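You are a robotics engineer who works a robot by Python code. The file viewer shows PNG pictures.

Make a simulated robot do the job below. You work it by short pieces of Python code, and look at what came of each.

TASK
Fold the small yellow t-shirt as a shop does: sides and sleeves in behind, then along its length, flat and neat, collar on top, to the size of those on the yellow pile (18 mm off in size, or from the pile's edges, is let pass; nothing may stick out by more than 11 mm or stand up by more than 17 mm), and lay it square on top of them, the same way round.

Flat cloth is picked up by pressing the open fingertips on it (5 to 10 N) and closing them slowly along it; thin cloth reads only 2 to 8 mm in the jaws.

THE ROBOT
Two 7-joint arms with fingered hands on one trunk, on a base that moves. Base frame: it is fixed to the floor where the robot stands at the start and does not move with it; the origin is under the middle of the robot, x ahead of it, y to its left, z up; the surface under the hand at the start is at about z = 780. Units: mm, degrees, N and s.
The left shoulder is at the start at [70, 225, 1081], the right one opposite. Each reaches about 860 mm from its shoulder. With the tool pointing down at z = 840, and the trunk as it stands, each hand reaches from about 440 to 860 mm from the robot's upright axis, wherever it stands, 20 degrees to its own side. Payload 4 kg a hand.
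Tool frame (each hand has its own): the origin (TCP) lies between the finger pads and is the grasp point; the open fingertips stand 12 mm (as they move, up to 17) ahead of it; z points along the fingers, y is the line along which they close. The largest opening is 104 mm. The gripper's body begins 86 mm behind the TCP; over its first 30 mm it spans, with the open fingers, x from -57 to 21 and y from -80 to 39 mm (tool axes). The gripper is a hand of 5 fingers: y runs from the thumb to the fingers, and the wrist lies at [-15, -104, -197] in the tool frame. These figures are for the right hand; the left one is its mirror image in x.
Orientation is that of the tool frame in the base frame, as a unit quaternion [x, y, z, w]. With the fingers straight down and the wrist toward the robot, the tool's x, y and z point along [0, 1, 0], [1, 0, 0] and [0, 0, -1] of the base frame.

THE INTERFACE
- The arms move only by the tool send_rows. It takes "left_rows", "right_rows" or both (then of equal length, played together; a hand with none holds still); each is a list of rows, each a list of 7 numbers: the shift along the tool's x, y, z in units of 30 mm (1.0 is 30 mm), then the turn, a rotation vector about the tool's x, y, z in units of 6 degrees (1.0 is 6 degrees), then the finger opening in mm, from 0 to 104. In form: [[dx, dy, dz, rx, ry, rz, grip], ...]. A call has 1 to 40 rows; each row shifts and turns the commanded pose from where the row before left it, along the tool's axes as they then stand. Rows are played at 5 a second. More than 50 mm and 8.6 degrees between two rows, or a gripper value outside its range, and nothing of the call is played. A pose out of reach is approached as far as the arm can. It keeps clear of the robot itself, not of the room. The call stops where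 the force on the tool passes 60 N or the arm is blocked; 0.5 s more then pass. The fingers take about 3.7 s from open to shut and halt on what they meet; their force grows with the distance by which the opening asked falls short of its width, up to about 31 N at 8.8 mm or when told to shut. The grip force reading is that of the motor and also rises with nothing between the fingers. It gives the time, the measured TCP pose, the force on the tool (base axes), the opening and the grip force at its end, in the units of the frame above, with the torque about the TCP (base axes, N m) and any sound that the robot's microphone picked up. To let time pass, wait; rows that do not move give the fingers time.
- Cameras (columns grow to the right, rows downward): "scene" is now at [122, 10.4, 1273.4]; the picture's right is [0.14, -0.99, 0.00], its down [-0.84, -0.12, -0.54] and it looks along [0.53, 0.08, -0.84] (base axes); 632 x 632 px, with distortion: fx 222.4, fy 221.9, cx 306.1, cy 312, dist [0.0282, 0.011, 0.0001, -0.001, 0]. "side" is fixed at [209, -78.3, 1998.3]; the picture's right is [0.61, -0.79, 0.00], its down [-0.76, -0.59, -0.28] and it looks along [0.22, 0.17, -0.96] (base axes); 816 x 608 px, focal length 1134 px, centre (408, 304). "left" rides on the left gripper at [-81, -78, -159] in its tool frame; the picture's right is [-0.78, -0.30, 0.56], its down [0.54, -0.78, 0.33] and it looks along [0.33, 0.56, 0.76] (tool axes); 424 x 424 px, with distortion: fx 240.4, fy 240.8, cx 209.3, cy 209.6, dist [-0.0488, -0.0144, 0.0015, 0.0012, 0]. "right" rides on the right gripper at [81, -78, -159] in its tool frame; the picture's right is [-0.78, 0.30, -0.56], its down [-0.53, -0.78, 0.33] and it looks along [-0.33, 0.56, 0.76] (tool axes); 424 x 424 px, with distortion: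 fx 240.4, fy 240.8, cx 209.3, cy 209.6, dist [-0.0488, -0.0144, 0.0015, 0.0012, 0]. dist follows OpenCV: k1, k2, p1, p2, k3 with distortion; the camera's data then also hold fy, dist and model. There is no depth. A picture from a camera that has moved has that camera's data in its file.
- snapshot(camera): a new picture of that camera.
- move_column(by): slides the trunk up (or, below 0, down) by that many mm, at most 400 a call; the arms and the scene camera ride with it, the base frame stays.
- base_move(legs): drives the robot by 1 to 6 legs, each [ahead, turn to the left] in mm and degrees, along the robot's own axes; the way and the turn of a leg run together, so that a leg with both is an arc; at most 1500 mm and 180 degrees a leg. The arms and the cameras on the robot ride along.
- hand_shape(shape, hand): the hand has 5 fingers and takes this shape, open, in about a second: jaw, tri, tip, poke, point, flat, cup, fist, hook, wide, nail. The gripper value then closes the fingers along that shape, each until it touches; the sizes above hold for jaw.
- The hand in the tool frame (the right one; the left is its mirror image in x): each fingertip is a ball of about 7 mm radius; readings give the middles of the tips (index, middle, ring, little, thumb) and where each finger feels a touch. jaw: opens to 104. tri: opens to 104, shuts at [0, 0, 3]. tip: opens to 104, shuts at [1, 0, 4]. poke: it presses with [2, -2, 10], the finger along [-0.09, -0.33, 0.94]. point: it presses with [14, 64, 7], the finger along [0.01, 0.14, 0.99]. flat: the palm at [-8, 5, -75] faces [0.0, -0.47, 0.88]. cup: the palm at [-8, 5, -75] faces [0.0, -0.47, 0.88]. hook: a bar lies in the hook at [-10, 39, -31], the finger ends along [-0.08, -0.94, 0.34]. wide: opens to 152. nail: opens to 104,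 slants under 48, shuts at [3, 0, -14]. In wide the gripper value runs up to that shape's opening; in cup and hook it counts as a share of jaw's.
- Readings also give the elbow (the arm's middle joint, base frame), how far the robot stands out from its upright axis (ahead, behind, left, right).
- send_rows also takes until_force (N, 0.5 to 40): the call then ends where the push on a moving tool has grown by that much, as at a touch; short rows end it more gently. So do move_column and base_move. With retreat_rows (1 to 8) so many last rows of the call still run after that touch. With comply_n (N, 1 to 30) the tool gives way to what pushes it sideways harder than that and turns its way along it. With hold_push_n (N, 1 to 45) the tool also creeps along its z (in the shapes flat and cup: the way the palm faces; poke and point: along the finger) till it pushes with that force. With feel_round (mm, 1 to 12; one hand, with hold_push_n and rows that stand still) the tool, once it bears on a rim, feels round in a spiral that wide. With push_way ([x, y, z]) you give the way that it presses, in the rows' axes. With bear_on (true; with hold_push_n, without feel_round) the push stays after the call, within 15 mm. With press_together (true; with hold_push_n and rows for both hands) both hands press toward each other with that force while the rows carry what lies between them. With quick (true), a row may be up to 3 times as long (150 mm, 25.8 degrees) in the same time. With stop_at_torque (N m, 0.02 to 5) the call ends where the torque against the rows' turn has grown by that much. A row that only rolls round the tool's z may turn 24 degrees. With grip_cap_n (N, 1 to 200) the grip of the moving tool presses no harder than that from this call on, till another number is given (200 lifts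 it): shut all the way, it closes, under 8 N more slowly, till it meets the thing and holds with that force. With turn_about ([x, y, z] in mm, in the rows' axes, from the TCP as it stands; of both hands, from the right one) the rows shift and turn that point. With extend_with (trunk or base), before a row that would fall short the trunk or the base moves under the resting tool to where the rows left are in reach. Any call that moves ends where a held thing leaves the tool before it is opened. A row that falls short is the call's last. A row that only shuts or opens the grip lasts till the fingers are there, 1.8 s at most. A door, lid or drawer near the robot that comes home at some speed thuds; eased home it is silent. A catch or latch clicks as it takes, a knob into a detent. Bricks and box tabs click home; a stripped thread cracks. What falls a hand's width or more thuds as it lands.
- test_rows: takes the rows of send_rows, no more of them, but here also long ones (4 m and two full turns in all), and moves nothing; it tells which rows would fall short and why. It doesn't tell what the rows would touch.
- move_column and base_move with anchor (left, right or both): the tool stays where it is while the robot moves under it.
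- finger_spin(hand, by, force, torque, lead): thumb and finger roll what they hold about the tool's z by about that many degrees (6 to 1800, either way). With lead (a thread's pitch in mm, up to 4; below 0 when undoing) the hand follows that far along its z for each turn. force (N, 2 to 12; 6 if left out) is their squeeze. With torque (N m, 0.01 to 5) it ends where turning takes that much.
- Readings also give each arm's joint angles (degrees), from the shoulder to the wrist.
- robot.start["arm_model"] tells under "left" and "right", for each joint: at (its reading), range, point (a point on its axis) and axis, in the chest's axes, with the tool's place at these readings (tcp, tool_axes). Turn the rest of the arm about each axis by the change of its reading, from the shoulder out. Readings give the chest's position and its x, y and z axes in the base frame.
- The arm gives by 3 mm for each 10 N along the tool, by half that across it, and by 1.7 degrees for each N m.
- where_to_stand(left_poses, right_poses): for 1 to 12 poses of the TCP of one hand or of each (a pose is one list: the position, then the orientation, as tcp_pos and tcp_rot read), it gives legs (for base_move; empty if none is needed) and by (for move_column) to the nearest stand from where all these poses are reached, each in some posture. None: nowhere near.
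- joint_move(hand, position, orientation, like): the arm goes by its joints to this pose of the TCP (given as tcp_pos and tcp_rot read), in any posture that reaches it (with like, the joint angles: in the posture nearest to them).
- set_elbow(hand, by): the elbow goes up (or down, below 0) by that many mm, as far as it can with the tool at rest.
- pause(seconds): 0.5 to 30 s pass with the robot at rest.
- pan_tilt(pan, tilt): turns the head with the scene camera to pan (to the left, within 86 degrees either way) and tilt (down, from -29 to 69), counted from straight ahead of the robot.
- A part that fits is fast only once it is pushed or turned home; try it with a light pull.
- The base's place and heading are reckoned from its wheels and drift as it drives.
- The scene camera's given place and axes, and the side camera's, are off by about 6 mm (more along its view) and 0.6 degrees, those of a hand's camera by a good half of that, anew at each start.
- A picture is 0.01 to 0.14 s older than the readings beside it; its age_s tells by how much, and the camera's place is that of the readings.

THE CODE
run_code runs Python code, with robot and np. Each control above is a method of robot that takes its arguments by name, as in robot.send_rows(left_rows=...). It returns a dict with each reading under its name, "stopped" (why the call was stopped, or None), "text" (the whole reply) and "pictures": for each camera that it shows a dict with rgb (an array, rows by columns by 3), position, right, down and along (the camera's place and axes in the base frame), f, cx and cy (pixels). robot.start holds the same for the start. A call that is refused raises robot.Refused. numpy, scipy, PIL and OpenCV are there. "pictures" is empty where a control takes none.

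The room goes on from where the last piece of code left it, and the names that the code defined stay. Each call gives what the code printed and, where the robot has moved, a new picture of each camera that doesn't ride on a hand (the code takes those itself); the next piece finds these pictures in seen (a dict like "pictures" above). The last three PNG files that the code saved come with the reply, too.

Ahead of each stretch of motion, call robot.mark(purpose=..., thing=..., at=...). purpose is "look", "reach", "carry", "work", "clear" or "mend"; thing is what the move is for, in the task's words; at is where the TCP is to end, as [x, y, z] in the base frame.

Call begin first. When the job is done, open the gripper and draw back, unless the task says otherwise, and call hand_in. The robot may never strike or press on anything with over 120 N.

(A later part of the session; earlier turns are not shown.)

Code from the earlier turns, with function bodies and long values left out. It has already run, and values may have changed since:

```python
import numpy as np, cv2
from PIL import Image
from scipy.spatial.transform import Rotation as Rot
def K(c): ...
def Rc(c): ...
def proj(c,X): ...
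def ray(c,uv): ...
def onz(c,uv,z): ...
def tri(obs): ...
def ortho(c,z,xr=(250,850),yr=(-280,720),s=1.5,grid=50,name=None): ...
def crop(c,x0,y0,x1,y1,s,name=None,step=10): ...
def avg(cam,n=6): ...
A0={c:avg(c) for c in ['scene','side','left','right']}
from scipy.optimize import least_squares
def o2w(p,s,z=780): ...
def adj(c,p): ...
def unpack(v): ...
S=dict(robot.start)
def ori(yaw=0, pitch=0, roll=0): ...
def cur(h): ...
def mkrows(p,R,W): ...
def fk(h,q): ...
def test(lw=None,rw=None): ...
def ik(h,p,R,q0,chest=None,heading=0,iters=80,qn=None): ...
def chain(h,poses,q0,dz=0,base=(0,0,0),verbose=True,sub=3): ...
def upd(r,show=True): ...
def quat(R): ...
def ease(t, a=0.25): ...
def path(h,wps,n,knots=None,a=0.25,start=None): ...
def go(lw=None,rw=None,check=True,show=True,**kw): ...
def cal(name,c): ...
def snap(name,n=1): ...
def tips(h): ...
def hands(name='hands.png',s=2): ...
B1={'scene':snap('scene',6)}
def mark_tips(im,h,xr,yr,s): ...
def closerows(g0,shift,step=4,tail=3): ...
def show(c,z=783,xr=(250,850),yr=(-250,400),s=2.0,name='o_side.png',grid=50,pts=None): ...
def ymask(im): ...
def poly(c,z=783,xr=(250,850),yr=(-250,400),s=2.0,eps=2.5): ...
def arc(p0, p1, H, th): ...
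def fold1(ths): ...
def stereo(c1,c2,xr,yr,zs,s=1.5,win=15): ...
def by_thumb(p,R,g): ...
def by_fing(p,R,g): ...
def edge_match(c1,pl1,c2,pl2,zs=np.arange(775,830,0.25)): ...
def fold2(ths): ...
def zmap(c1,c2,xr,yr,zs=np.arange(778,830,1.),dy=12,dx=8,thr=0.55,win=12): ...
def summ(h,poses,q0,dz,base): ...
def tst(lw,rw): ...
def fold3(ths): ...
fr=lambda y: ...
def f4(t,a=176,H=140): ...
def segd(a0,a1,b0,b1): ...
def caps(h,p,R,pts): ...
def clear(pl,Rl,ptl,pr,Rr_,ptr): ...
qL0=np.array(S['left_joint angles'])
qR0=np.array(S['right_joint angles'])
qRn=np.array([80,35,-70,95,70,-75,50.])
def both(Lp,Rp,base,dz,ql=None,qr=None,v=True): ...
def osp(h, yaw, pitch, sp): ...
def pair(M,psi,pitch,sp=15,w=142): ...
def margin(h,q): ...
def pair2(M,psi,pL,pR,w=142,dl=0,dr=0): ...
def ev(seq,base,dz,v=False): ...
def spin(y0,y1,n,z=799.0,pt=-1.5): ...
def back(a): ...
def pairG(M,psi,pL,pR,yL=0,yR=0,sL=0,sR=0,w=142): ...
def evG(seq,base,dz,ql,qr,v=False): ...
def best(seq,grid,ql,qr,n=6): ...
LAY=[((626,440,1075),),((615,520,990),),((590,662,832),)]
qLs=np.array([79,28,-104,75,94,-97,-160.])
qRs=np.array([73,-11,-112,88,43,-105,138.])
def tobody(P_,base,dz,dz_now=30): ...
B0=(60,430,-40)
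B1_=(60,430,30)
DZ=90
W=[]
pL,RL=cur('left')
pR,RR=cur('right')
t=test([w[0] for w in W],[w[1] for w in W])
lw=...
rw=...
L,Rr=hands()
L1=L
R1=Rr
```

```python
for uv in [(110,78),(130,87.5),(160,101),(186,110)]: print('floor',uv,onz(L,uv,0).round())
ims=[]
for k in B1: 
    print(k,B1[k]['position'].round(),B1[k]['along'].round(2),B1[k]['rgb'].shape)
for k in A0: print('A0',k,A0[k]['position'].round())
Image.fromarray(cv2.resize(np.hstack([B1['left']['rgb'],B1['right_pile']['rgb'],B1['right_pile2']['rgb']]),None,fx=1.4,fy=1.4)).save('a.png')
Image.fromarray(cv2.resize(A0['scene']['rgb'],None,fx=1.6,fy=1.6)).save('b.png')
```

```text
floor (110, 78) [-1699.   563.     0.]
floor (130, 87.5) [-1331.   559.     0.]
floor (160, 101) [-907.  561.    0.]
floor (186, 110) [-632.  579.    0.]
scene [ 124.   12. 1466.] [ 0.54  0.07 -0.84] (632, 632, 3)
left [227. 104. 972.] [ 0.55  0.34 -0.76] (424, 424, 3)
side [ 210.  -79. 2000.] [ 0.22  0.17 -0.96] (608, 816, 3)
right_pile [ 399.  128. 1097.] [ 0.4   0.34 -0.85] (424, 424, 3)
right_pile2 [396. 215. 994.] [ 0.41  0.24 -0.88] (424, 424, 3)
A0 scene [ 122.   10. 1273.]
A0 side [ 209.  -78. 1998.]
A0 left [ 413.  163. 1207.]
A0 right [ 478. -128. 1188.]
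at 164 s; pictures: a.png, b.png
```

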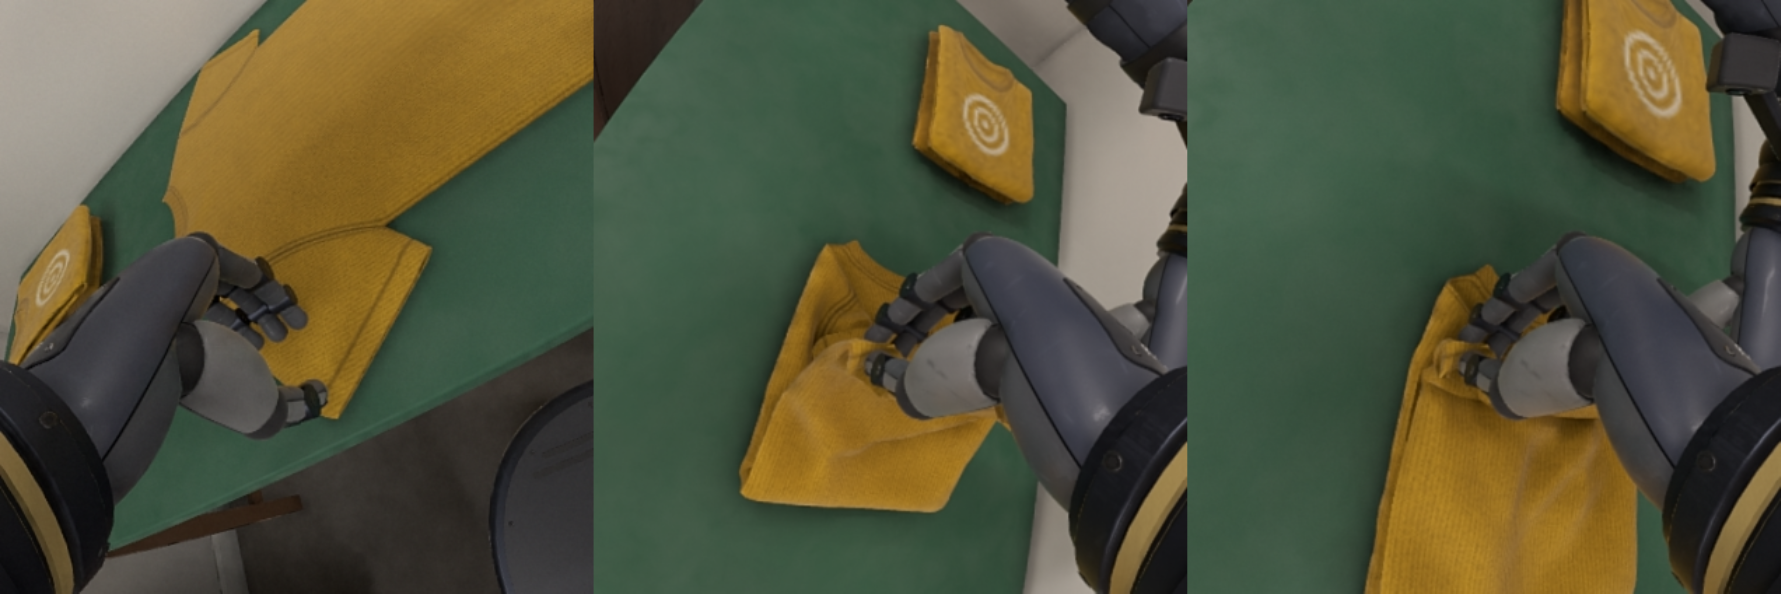

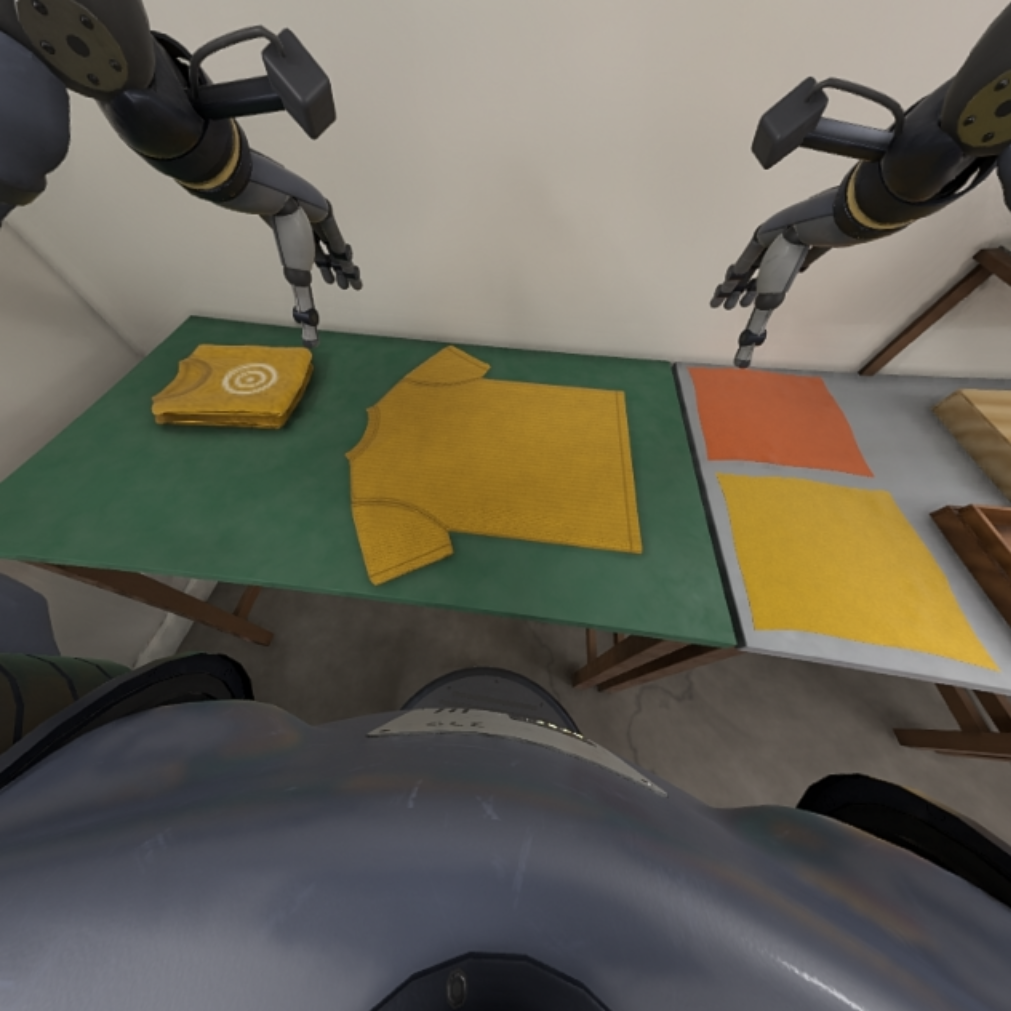

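```python
def camat(h,p,R):
    c=dict(R1 if h=='right' else L1); p0,R0_=(np.array([431.0,110.2,899.8]),cur('right')[1]) if h=='right' else cur('left')
    M=R@R0_.T; c['position']=p+M@(c['position']-p0)
    for k in('right','down','along'): c[k]=M@np.array(c[k])
    return c
co=camat('right',np.array([510.4,-90.9,922.1]),Rot.from_quat([-0.001,0.999,0.036,0.002]).as_matrix())
def cross(c1,u1,c2,u2):
    d1=ray(c1,u1)[:2];d2=ray(c2,u2)[:2]; t=np.linalg.solve(np.c_[d1,-d2],c2['position'][:2]-c1['position'][:2]); return (c1['position']+t[0]*ray(c1,u1)).round(),(c2['position']+t[1]*ray(c2,u2)).round()
print(cross(L1,(163.5,7),co,(58.5,68)),cross(L1,(209,68),co,(68,2)))
for uv in [(96,42),(122,1)]:
    d=ray(co,uv); t=(1040-co['position'][1])/d[1]; print('back edge',(co['position']+t*d).round())
for uv in [(160,12),(152,8),(204,72)]:
    d=ray(L1,uv); t=(555-L1['position'][1])/d[1]; print('front y=555',(L1['position']+t*d).round())
```

```text
(array([  1., 579., 777.]), array([  1., 579., 349.])) (array([-21., 588., 549.]), array([-21., 588., 591.]))
back edge [ -93. 1040.  218.]
back edge [ -41. 1040.  481.]
front y=555 [ 24. 555. 789.]
front y=555 [  4. 555. 800.]
front y=555 [  8. 555. 582.]
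at 164 s; pictures: none, as the robot has not moved
```

```python
bases=[(40,272),(80,278),(120,290),(150,305)]
print('E3')
seq=[pairG(m[0],100,pl_,pr_,180,0) for m,pl_,pr_ in zip(LAY,(5,22,40),(-8,-22,-38))]
best(seq,[b+(hd,dz) for b in bases for hd in (30,40,50,60) for dz in (30,100)],qL0,qRn-[0,0,0,0,0,0,60],10)
print('E2')
seq=[pair2(m[0],-80,pl_,pr_) for m,pl_,pr_ in zip(LAY,(5,22,35),(-8,-22,-40))]
best(seq,[b+(hd,dz) for b in bases for hd in (15,25,35,45) for dz in (30,100)],qL0,qR0,6)
print('S3')
seq=[pairG((533,280,797),-67,-8,6,188,20)]
best(seq,[b+(hd,dz) for b in [(-40,270),(0,270),(40,272),(80,278)] for hd in (-10,-20,-30,-40) for dz in (60,130)],qLs,qRs,8)
```

```text
E3
(0.1, -18, (150, 305, 40), 30, 777, 55)
(0.3, -13, (150, 305, 40), 100, 772, 55)
(0.1, -11, (150, 305, 50), 30, 745, 55)
(7.3, -6, (150, 305, 50), 100, 740, 55)
(12.8, -6, (120, 290, 50), 30, 713, 55)
(13.5, -6, (120, 290, 40), 30, 750, 55)
(19.5, 0, (150, 305, 60), 30, 711, 55)
(22.0, -5, (120, 290, 40), 100, 745, 55)
(24.4, 0, (150, 305, 30), 30, 806, 55)
(32.7, 0, (150, 305, 30), 100, 802, 55)
(150, 305, 40) 30 L [ 96   1 -70  80 118 -77 -37] 0.0 el [ 318  724 1151] R [ 93  54 -63  95 103 -91 -15] 0.0 el [ 672  115 1133] (55, 'hand', 'cam')
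(150, 305, 40) 30 L [ 74  15 -63  86 120 -75 -54] 0.0 el [ 254  777 1033] R [ 95  37 -79  85  96 -89 -11] 0.0 el [ 676  212 1138] (58, 'hand', 'cam')
(150, 305, 40) 30 L [ 56  20 -55  55 129 -93 -93] 0.0 el [202 767 942] R [ 85  -5 -91  30  87 -86 -25] 0.1 el [ 568  423 1080] (58, 'hand', 'hand')
E2
(3.2, 0, (150, 305, 25), 30, 743, -23)
(22.6, 0, (150, 305, 25), 100, 739, -9)
(31.0, 0, (120, 290, 25), 30, 700, -14)
(35.4, -5, (150, 305, 35), 30, 698, -11)
(49.3, 0, (120, 290, 25), 100, 696, -8)
(53.6, -5, (150, 305, 35), 100, 693, -4)
(150, 305, 25) 30 L [ 97   3 -69  52 116 -85 -51] 0.0 el [ 416  675 1156] R [100  38 -70 111 107 -82   3] 0.0 el [ 629   72 1166] (55, 'cam', 'hand')
(150, 305, 25) 30 L [ 78  17 -60  59 120 -81 -65] 0.0 el [ 372  743 1056] R [100  18 -84  98  99 -82   6] 0.0 el [ 629  187 1169] (58, 'cam', 'hand')
(150, 305, 25) 30 L [  71   11  -53    9  122 -103 -109] 3.2 el [ 383  713 1018] R [ 83 -23 -92  43  84 -89  -9] 0.7 el [ 512  388 1074] (-23, 'upper', 'cam')
S3
(0.0, -8, (80, 278, -20), 130, 502, 55)
(0.0, -7, (80, 278, -20), 60, 515, 55)
(0.0, -5, (80, 278, -10), 60, 506, 55)
(0.0, -3, (40, 272, -20), 60, 502, 55)
(0.1, -3, (80, 278, -30), 130, 505, 55)
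(0.0, -2, (80, 278, -10), 130, 492, 55)
(0.0, -1, (40, 272, -20), 130, 487, 55)
(0.1, -1, (80, 278, -30), 60, 520, 55)
(80, 278, -20) 130 L [  78   29 -109   83   91  -92 -164] 0.0 el [ 544  502 1144] R [  67  -14 -115   91   39 -107  141] 0.0 el [ 372   38 1080] (55, 'hand', 'hand')
at 164 s; pictures: none, as the robot has not moved
```

```python
crop(L1,0,120,130,290,7,'a.png')
for uv in [(1,154),(45,170),(88,186),(1,171),(60,196),(1,186),(1,205),(1,218),(40,224)]:
    d=ray(L1,uv); c=L1['position']; t=-(c[:2]@d[:2])/(d[:2]@d[:2]); print(uv,(c+t*d).round(), 'offset',round(float(np.cross(np.r_[d[:2]/np.linalg.norm(d[:2]),0],np.r_[-c[:2],0])[2])))
```

```text
(1, 154) [-37. 116. 907.] offset 122
(45, 170) [-37. 112. 811.] offset 118
(88, 186) [-36. 106. 691.] offset 112
(1, 171) [-31.  81. 895.] offset 87
(60, 196) [-25.  60. 753.] offset 66
(1, 186) [-22.  51. 886.] offset 55
(1, 205) [ -7.  13. 875.] offset 14
(1, 218) [  7. -12. 869.] offset -14
(40, 224) [  7. -12. 783.] offset -14
at 164 s; pictures: a.png
```

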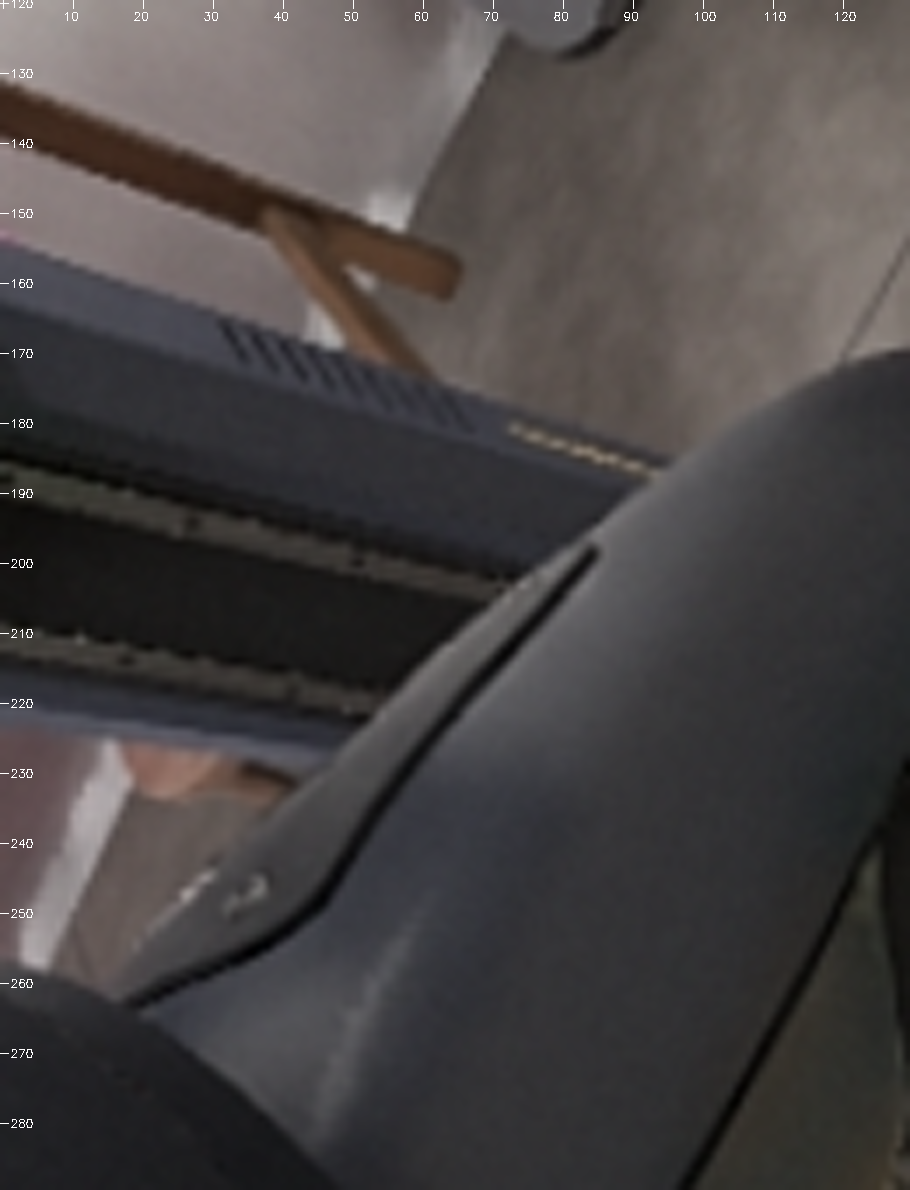

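```python
seq=[pairG(m[0],100,pl_,pr_,180,0) for m,pl_,pr_ in zip(LAY,(5,22,45),(-8,-22,-45))]
best(seq,[b+(hd,dz) for b in [(180,305),(200,315),(200,335)] for hd in (30,35,40,45) for dz in (30,70,110)],qL0,qRn-[0,0,0,0,0,0,60],10)
print('S3')
for yl,yr_ in [(188,20),(183,10)]:
    seq=[pairG((533,280,797),-67,-8,6,yl,yr_),pairG((533,270,1070),-55,-10,-2,183,5)]
    best(seq,[b+(hd,dz) for b in [(85,268),(110,275)] for hd in (-15,-20,-25,-30) for dz in (70,130)],qLs,qRs,5)
```

```text
(0.0, -23, (200, 335, 40), 30, 823, 55)
(0.0, -22, (200, 335, 40), 70, 821, 55)
(0.0, -22, (200, 335, 45), 70, 807, 55)
(0.0, -21, (200, 315, 45), 30, 793, 55)
(0.0, -21, (200, 335, 45), 30, 809, 55)
(0.0, -21, (200, 335, 45), 110, 802, 55)
(0.0, -20, (200, 315, 45), 70, 791, 55)
(0.1, -20, (200, 335, 40), 110, 817, 55)
(0.1, -18, (180, 305, 45), 30, 777, 55)
(0.1, -18, (200, 315, 45), 110, 786, 55)
(200, 335, 40) 30 L [ 96   4 -70  94 117 -73 -27] 0.0 el [ 357  767 1153] R [ 93  60 -62 108 106 -90  -7] 0.0 el [ 714  110 1131] (55, 'hand', 'cam')
(200, 335, 40) 30 L [ 73  21 -64 100 118 -69 -46] 0.0 el [ 278  823 1025] R [ 95  42 -79 100  97 -89  -2] 0.0 el [ 728  212 1137] (58, 'hand', 'cam')
(200, 335, 40) 30 L [ 46  27 -51  72 131 -89 -90] 0.0 el [194 800 909] R [ 86   0 -96  49  89 -90 -11] 0.0 el [ 637  435 1085] (58, 'hand', 'cam')
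S3
(0.0, -7, (85, 268, -20), 130, 541, 44)
(0.0, -6, (85, 268, -15), 130, 536, 40)
(0.0, -6, (110, 275, -15), 70, 541, 38)
(0.0, -6, (110, 275, -15), 130, 544, 48)
(0.1, -5, (110, 275, -20), 70, 546, 43)
(85, 268, -20) 130 L [  78   31 -109   85   90  -92 -163] 0.0 el [ 548  502 1145] R [  66  -16 -114   90   39 -108  141] 0.0 el [ 375   37 1076] (55, 'hand', 'hand')
(85, 268, -20) 130 L [ 115   37 -111   98  120 -107 -155] 0.0 el [ 528  541 1319] R [ 114   -8  -96  105   89 -102  139] 0.0 el [ 375   -7 1342] (44, 'fore', 'cam')
(0.1, -4, (85, 268, -15), 70, 532, 30)
(0.1, -4, (85, 268, -20), 130, 541, 44)
(0.1, -4, (110, 275, -15), 70, 541, 38)
(0.1, -4, (110, 275, -15), 130, 544, 48)
(0.0, -3, (85, 268, -15), 130, 536, 40)
(85, 268, -15) 70 L [  86   25 -110   87   94  -96 -167] 0.0 el [ 537  509 1124] R [  81  -16 -114   95   62 -110  157] 0.1 el [ 418   60 1092] (58, 'hand', 'hand')
(85, 268, -15) 70 L [ 121   28 -112   89  126 -111 -161] 0.0 el [ 498  532 1301] R [ 126   -2  -96  105   99 -101  137] 0.0 el [ 362   -6 1341] (30, 'fore', 'cam')
at 164 s; pictures: none, as the robot has not moved
```

```python
robot.mark(purpose='reach',thing='yellow t-shirt',at=[598,308,965])
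r=upd(robot.move_column(by=70))
r=upd(robot.base_move(legs=[[0,-108.2]])); print(S['robot x, y, heading'])
sd=snap('side',6); SD_free=sd
show(sd,797,(400,760),(20,400),s=2.8,name='a.png')
crop(sd,275,100,420,290,5,'b.png')
```

```text
t 165.4 stopped: None chest [0.7, 0.4, 1183.0]
   left [496.0, 263.1, 966.7] [-0.6, -0.2, -0.8] 42.7 0.3 [97.9, 41.7, -102.3, 89.6, 106.1, -108.6, -157.1]
   right [430.8, 110.7, 968.6] [0.0, 0.8, 0.6] 40.8 0.0 [90.0, -10.6, -95.8, 99.1, 55.4, -115.2, 128.7]
t 170.5 stopped: None chest [0.5, -0.1, 1183.0]
   left [82.7, -554.6, 967.5] [-0.8, 0.4, 0.3] 42.7 0.1 [97.9, 41.7, -102.2, 89.7, 106.1, -108.7, -157.0]
   right [-39.7, -442.3, 969.5] [-0.3, 0.7, 0.7] 40.8 0.1 [90.0, -10.4, -95.7, 99.3, 55.4, -115.3, 128.7]
[1.7, -2.7, -109.5]
at 170 s; pictures: scene, side, a.png, b.png
```

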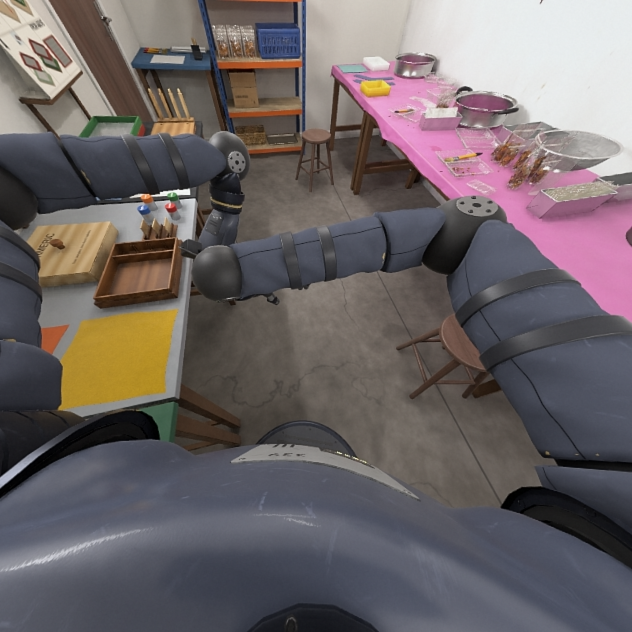

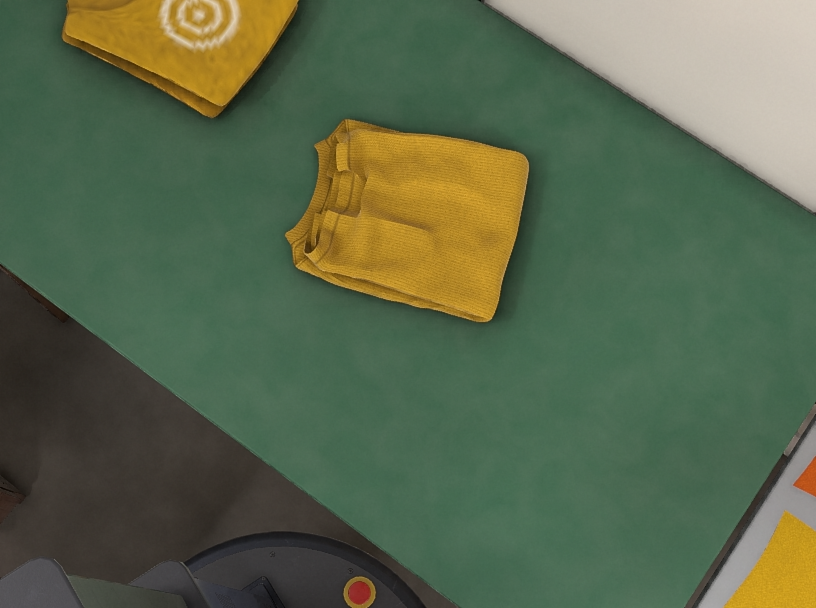

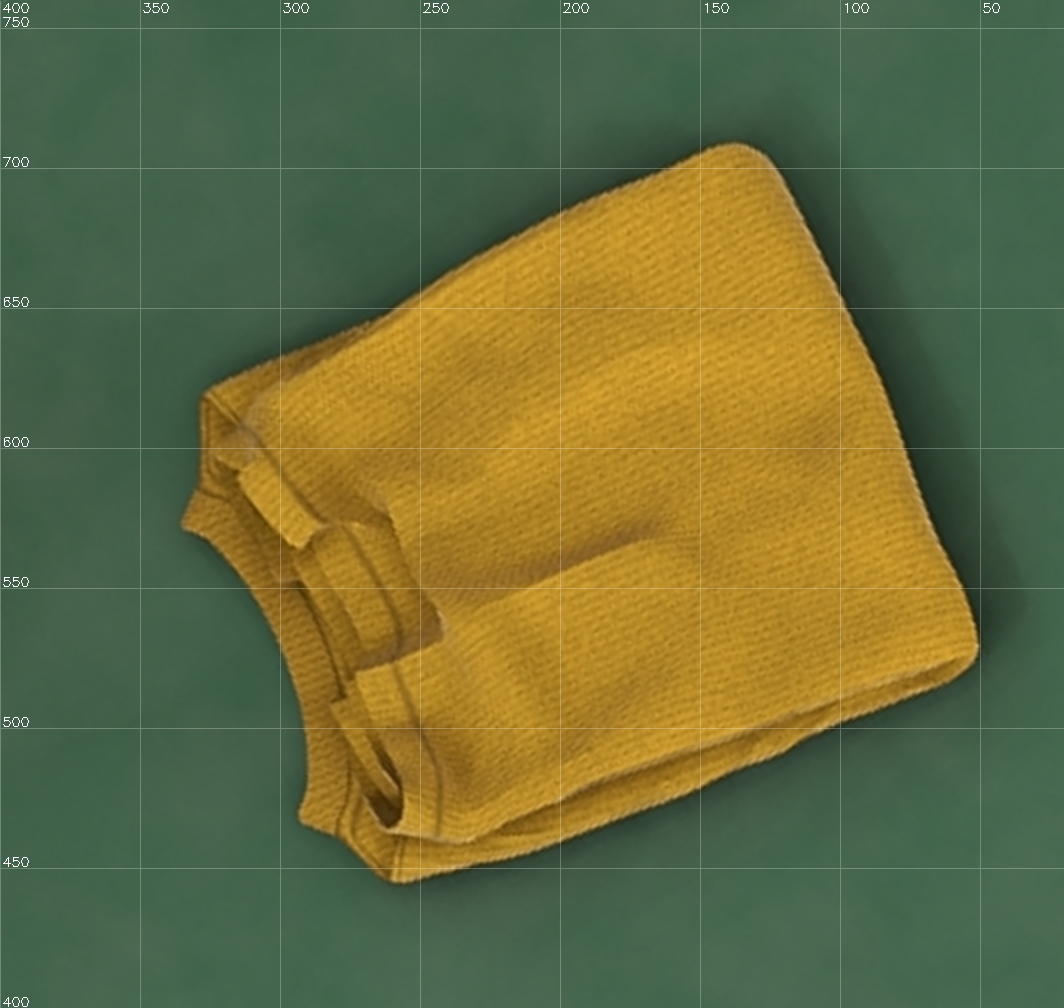

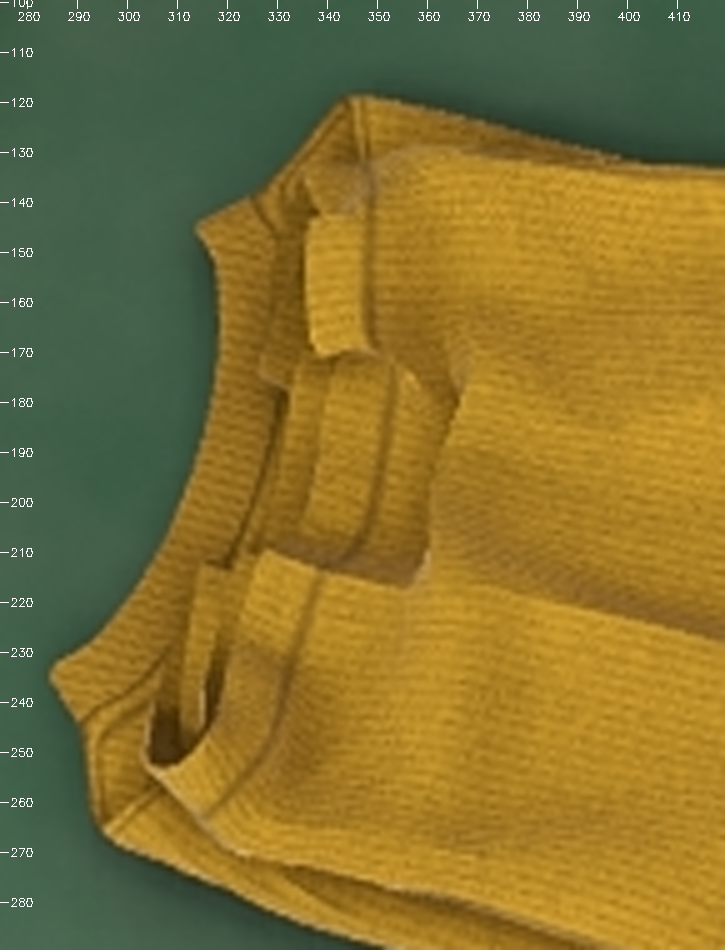

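```python
c2=dict(sd); c2['rgb']=np.clip(sd['rgb'].astype(float)*2.2,0,255).astype(np.uint8)
crop(c2,0,440,120,560,7,'a.png')
for uv in [(25,497),(0,472),(0,520)]: print(uv,onz(sd,uv,0).round(),onz(sd,uv,100).round())
```

```text
(25, 497) [-16. 592.   0.] [ -5. 558. 100.]
(0, 472) [-11. 656.   0.] [  0. 620. 100.]
(0, 520) [-72. 599.   0.] [-58. 565. 100.]
at 170 s; pictures: a.png
```

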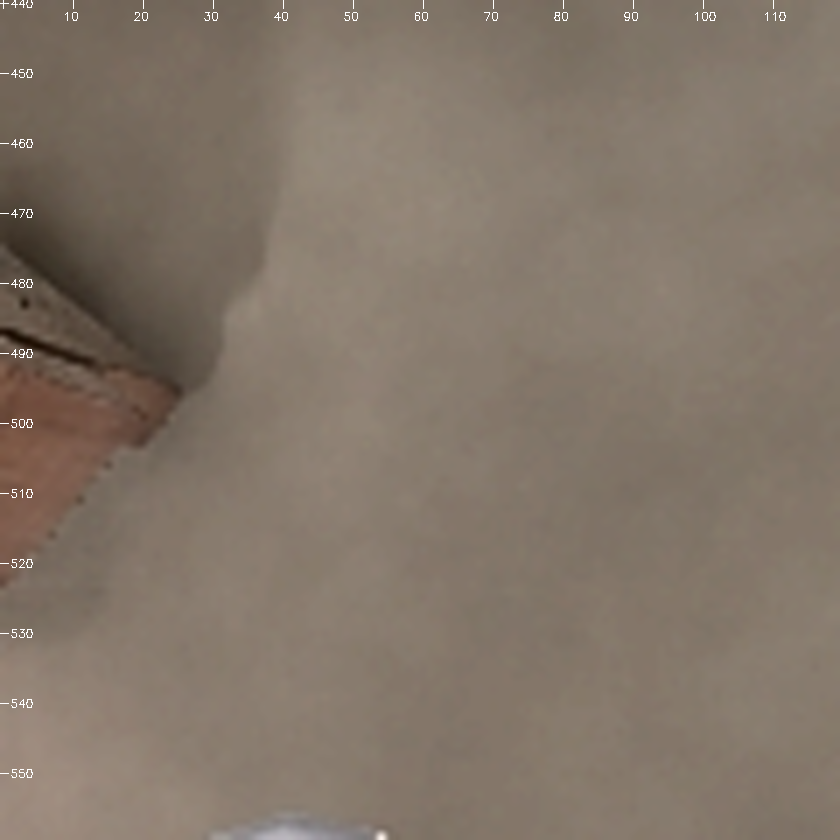

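```python
r=upd(robot.base_move(legs=[[-292,0],[0,89.5]])); print(S['robot x, y, heading']); print(r['text'][-400:])
sd=snap('side',4); L,Rr=hands(); sc=snap('scene',4)
print(sd['position'],L['position'],Rr['position'])
```

```text
t 176.4 stopped: None chest [105.4, 287.2, 1183.0]
   left [662.2, 352.3, 967.7] [-1.8, 0.2, 0.4] 42.7 0.0 [97.8, 41.7, -102.1, 89.7, 106.1, -108.8, -157.0]
   right [546.0, 233.4, 968.9] [0.8, 0.7, 0.1] 40.8 0.0 [89.9, -10.4, -95.7, 99.3, 55.3, -115.3, 128.7]
[106.1, 286.2, -21.2]
.3, 3.0]]
right_joint angles: [89.9, -10.4, -95.7, 99.3, 55.3, -115.3, 128.7]
right_elbow: [417.0, 10.0, 1180.0]
trunk travel left (down, up): [-678.0, 262.0]
robot x, y, heading: [106.1, 286.2, -21.2]
stands out: [620.0, 270.0, 500.0, 310.0]
chest position: [105.4, 287.2, 1183.0]
chest axes: [[0.9319, -0.3628, -0.0003], [0.3628, 0.9319, 0.0001], [0.0002, -0.0002, 1.0]]
head pan, tilt: [8.2, 57.6]
[ 209.65612395  -78.51564711 1999.75370658] [ 757.34987655  370.60555828 1138.45900985] [ 534.24496425  361.46485132 1115.48968509]
at 176 s; pictures: scene, side, hands.png
```

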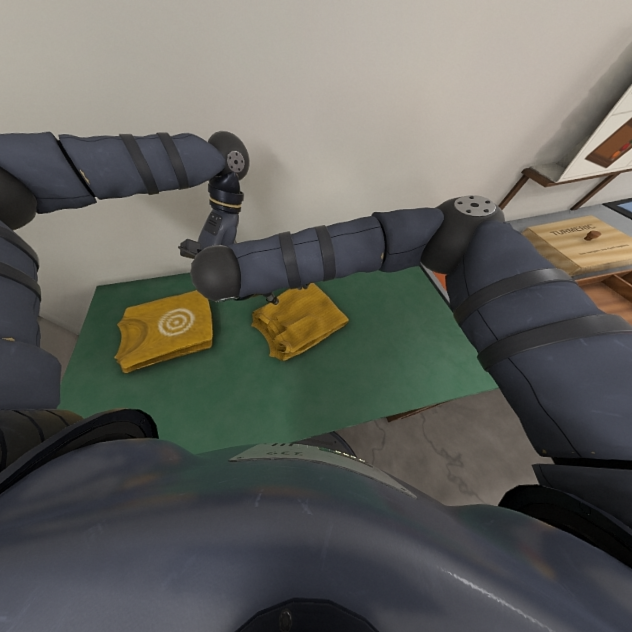

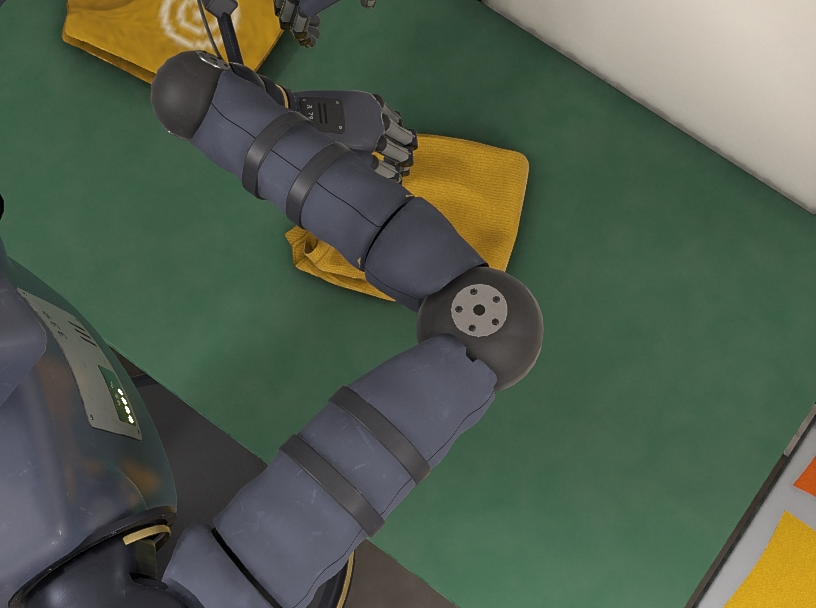

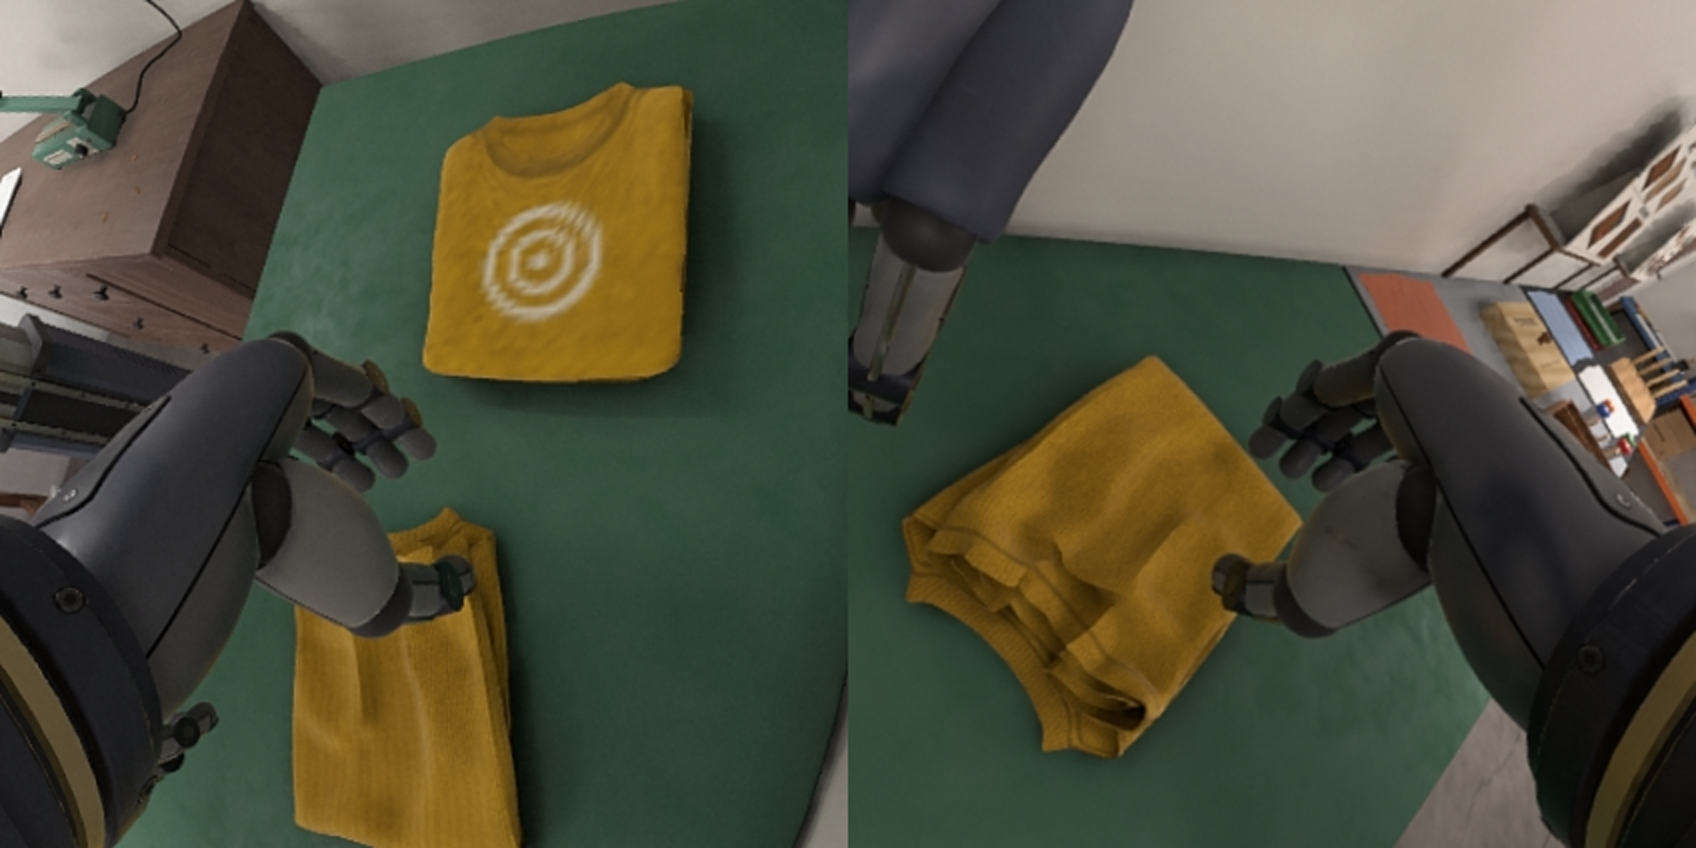

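```python
B1['left_pile3']=L; B1['right_pk']=Rr; B1['scene3']=sc
crop(Rr,15,235,175,390,6,'a.png'); crop(L,200,30,360,200,6,'b.png')
a=show(Rr,790,(400,760),(20,400),s=2.0,name=None); b=show(SD_free,790,(400,760),(20,400),s=2.0,name=None)
Image.fromarray(np.hstack([a,b])).save('p1.png')
```

```text
at 176 s; pictures: a.png, b.png, p1.png
```

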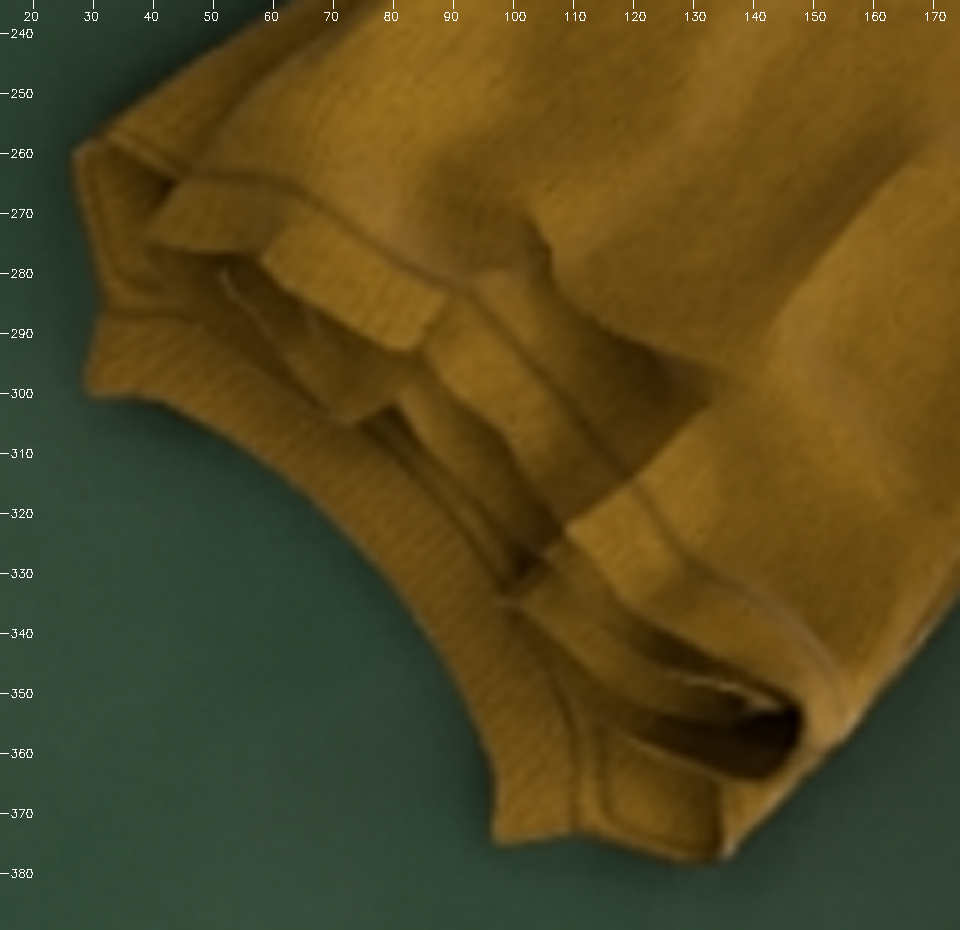

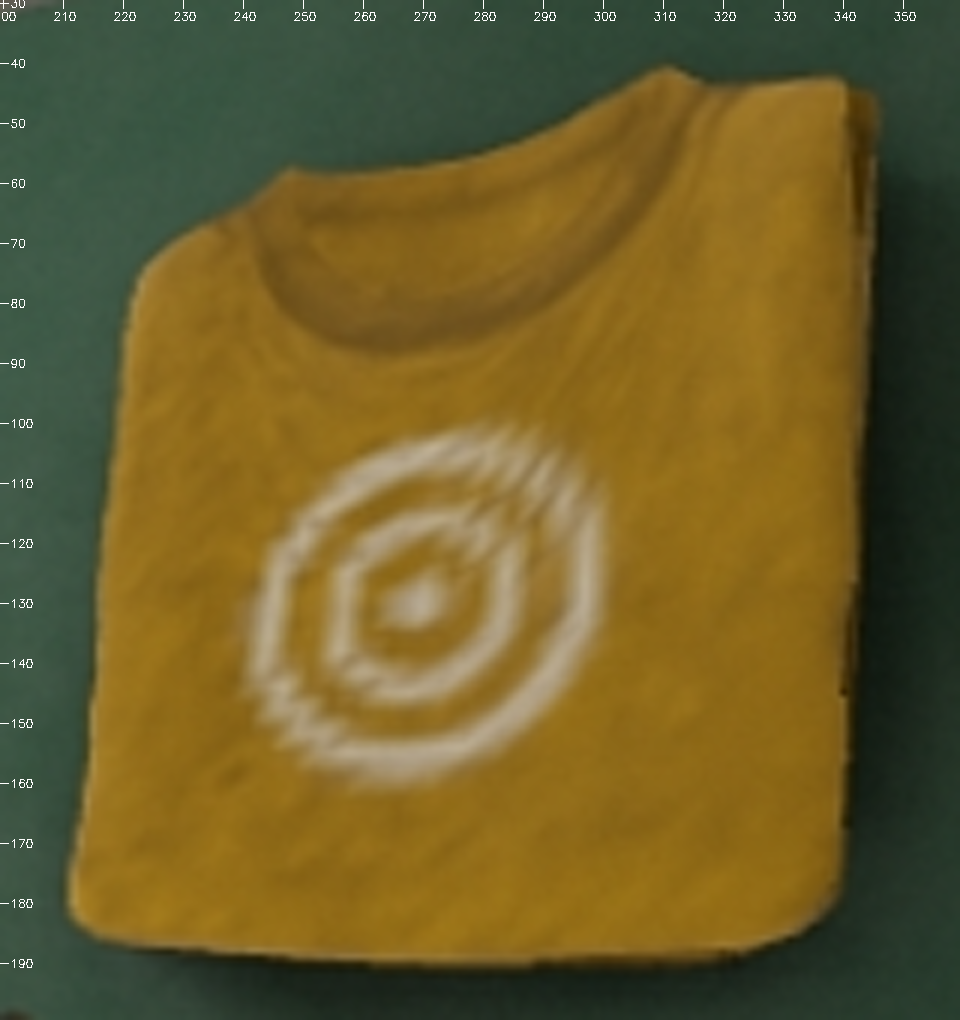

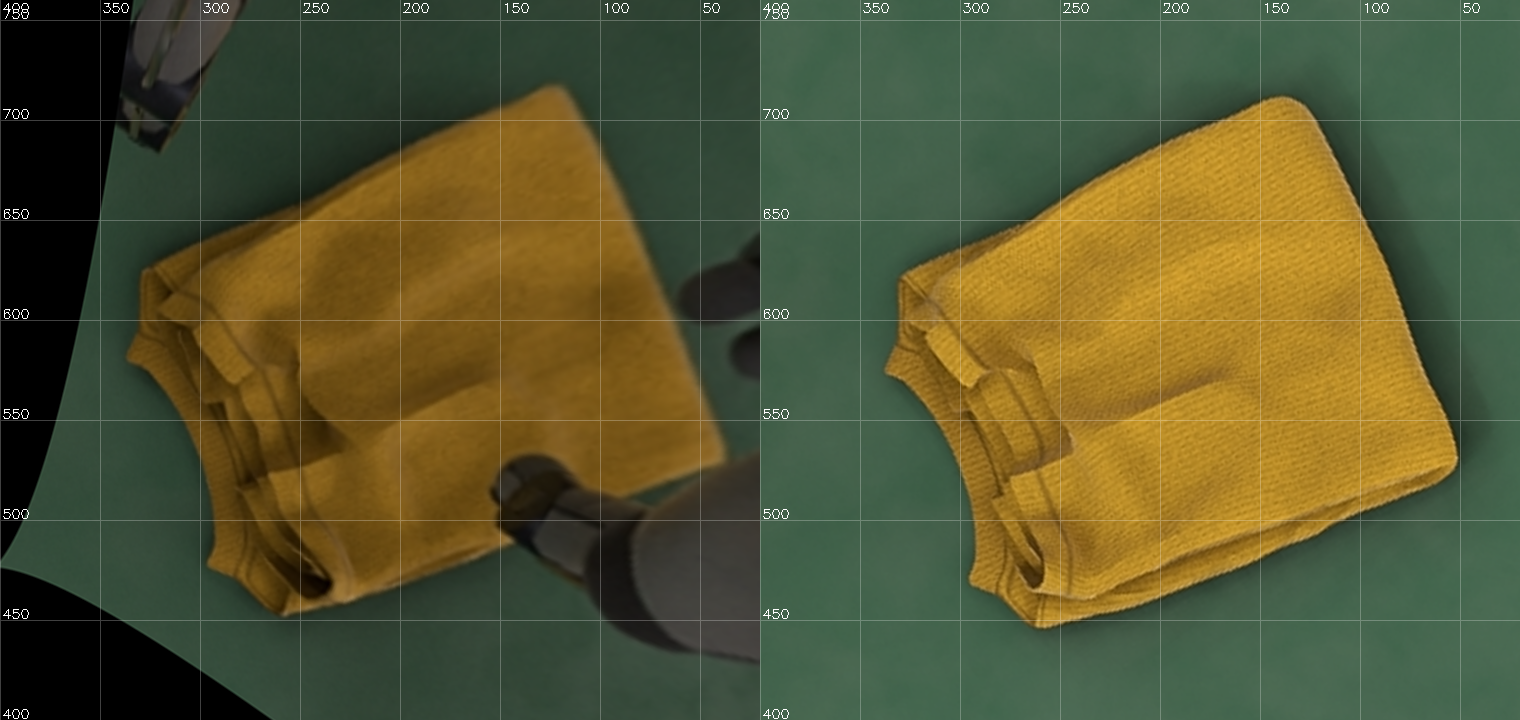

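```python
def w2o(c,T):
    # world camera -> odometry frame; T=(dx,dy,deg) about (550,350)
    Rz=Rot.from_euler('z',T[2],degrees=True).as_matrix(); o=np.array([550,350,0.]); c=dict(c)
    c['position']=o+Rz@(c['position']-o)+[T[0],T[1],0]
    for k in('right','down','along'): c[k]=Rz@np.array(c[k])
    return c
def fitT(PTS,T0=(0,0,0)):
    def f(T):
        out=[]
        for nm,ws,os_ in PTS:
            X,e=tri([(w2o(c,T),u) for c,u in ws]+os_)
            ob=[(w2o(c,T),u) for c,u in ws]+os_
            out+=list(np.concatenate([proj(c,X)-np.array(u) for c,u in ob]))
            if nm in ZK: out.append((X[2]-ZK[nm])/2)
        return np.array(out)
    s=least_squares(f,T0); print('T',s.x.round(2),'rms',np.sqrt(np.mean(s.fun**2)).round(2))
    for nm,ws,os_ in PTS: print(nm,tri([(w2o(c,s.x),u) for c,u in ws]+os_)[0].round(1))
    return s.x
ZK={'nct':787,'ns':795,'dot':814}
PTS=[('nct',[(SD_free,(284.5,234.5))],[(Rr,(96.8,375))]),('fct',[(SD_free,(313.5,145))],[(Rr,(29,300)),(L,(223.5,254))]),
('ns',[(SD_free,(295,266))],[(Rr,(134,378))]),('fs',[(SD_free,(344.5,119))],[(Rr,(27,260))]),('dot',[(SD_free,(199,14.5))],[(L,(268.5,130))]),
('ncb',[(SD_free,(290.5,244))],[(Rr,(111,373))]),('fcb',[(SD_free,(325,138.5))],[(Rr,(32,286.5))]),('step',[(SD_free,(328,209.5))],[(Rr,(108.5,322))]),('fstep',[(SD_free,(338,170.5))],[(Rr,(82,293))]),('fhem',[(SD_free,(335.5,135))],[(Rr,(39,274))])]
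T=fitT(PTS)
```

```text
T [ 6.3  -0.28  0.24] rms 0.61
nct [476.3 295.9 784.4]
fct [581.9 337.8 785. ]
ns [452.9 261.  791.1]
fs [625.4 328.9 792.6]
dot [619.4 538.1 815.9]
ncb [470.9 282.2 788.3]
fcb [593.4 331.1 793.3]
step [524.7 270.2 804.3]
fstep [566.3 288.8 811.1]
fhem [603.  322.2 799. ]
at 176 s; pictures: none, as the robot has not moved
```

```python
O=np.array([529,317.]); hd_=np.radians(111.7); dv=np.array([np.cos(hd_),np.sin(hd_)]); ev_=np.array([dv[1],-dv[0]])
def ab(a,b,z): return np.r_[O+a*ev_+b*dv,z]
def toab(X): X=np.atleast_2d(X); return np.c_[(X[:,:2]-O)@ev_,(X[:,:2]-O)@dv,X[:,2]].round(1)
RLg=ori(117,-6.5); RRg=ori(-53.5,8.5)
def Lg(a,zb,g=45): return by_thumb(ab(a,-62,zb+7),RLg,g)
def Rg(a,zb,g=44): return by_fing(ab(a,-65,zb+7),RRg,g)
lw=path('left',[Lg(62,822)],12); rw=path('right',[Rg(-55,824)],12)
l2=[Lg(64,809),Lg(68,803),Lg(72,797),Lg(73,790)]; r2=[Rg(-57,810),Rg(-61,803),Rg(-64,797),Rg(-64,790)]
tst(lw+l2,rw+r2)
robot.mark(purpose='reach',thing='yellow t-shirt',at=l2[-1][0].round().tolist())
r=go(lw,rw)
print(toab(tips('left'))); print(toab(tips('right')))
sd=w2o(snap('side',4),T); L,Rr=hands()
```

```text
every row is in reach
t 179.0 stopped: None chest [105.4, 287.6, 1182.7]
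   left [595.6, 309.1, 829.2] [-1.8, 0.1, 1.2] 44.0 0.1 [84.5, 32.4, -108.3, 95.0, 94.6, -97.5, -158.6]
   right [484.3, 260.6, 830.0] [0.3, -0.1, -0.5] 44.3 0.1 [74.4, -18.3, -111.2, 94.4, 50.1, -114.7, 147.5]
[[ 62.2  -3.1 822. ]
 [ 45.4  -5.  821.9]
 [ 28.2  -5.5 825.5]
 [ 13.   -2.5 837.2]
 [ 62.1 -62.8 830.2]]
[[-49.4 -62.2 829.7]
 [-65.4 -67.4 830.6]
 [-81.  -71.1 834.4]
 [-96.7 -74.5 845.9]
 [-69.9  -6.9 823. ]]
at 179 s; pictures: scene, side, hands.png
```

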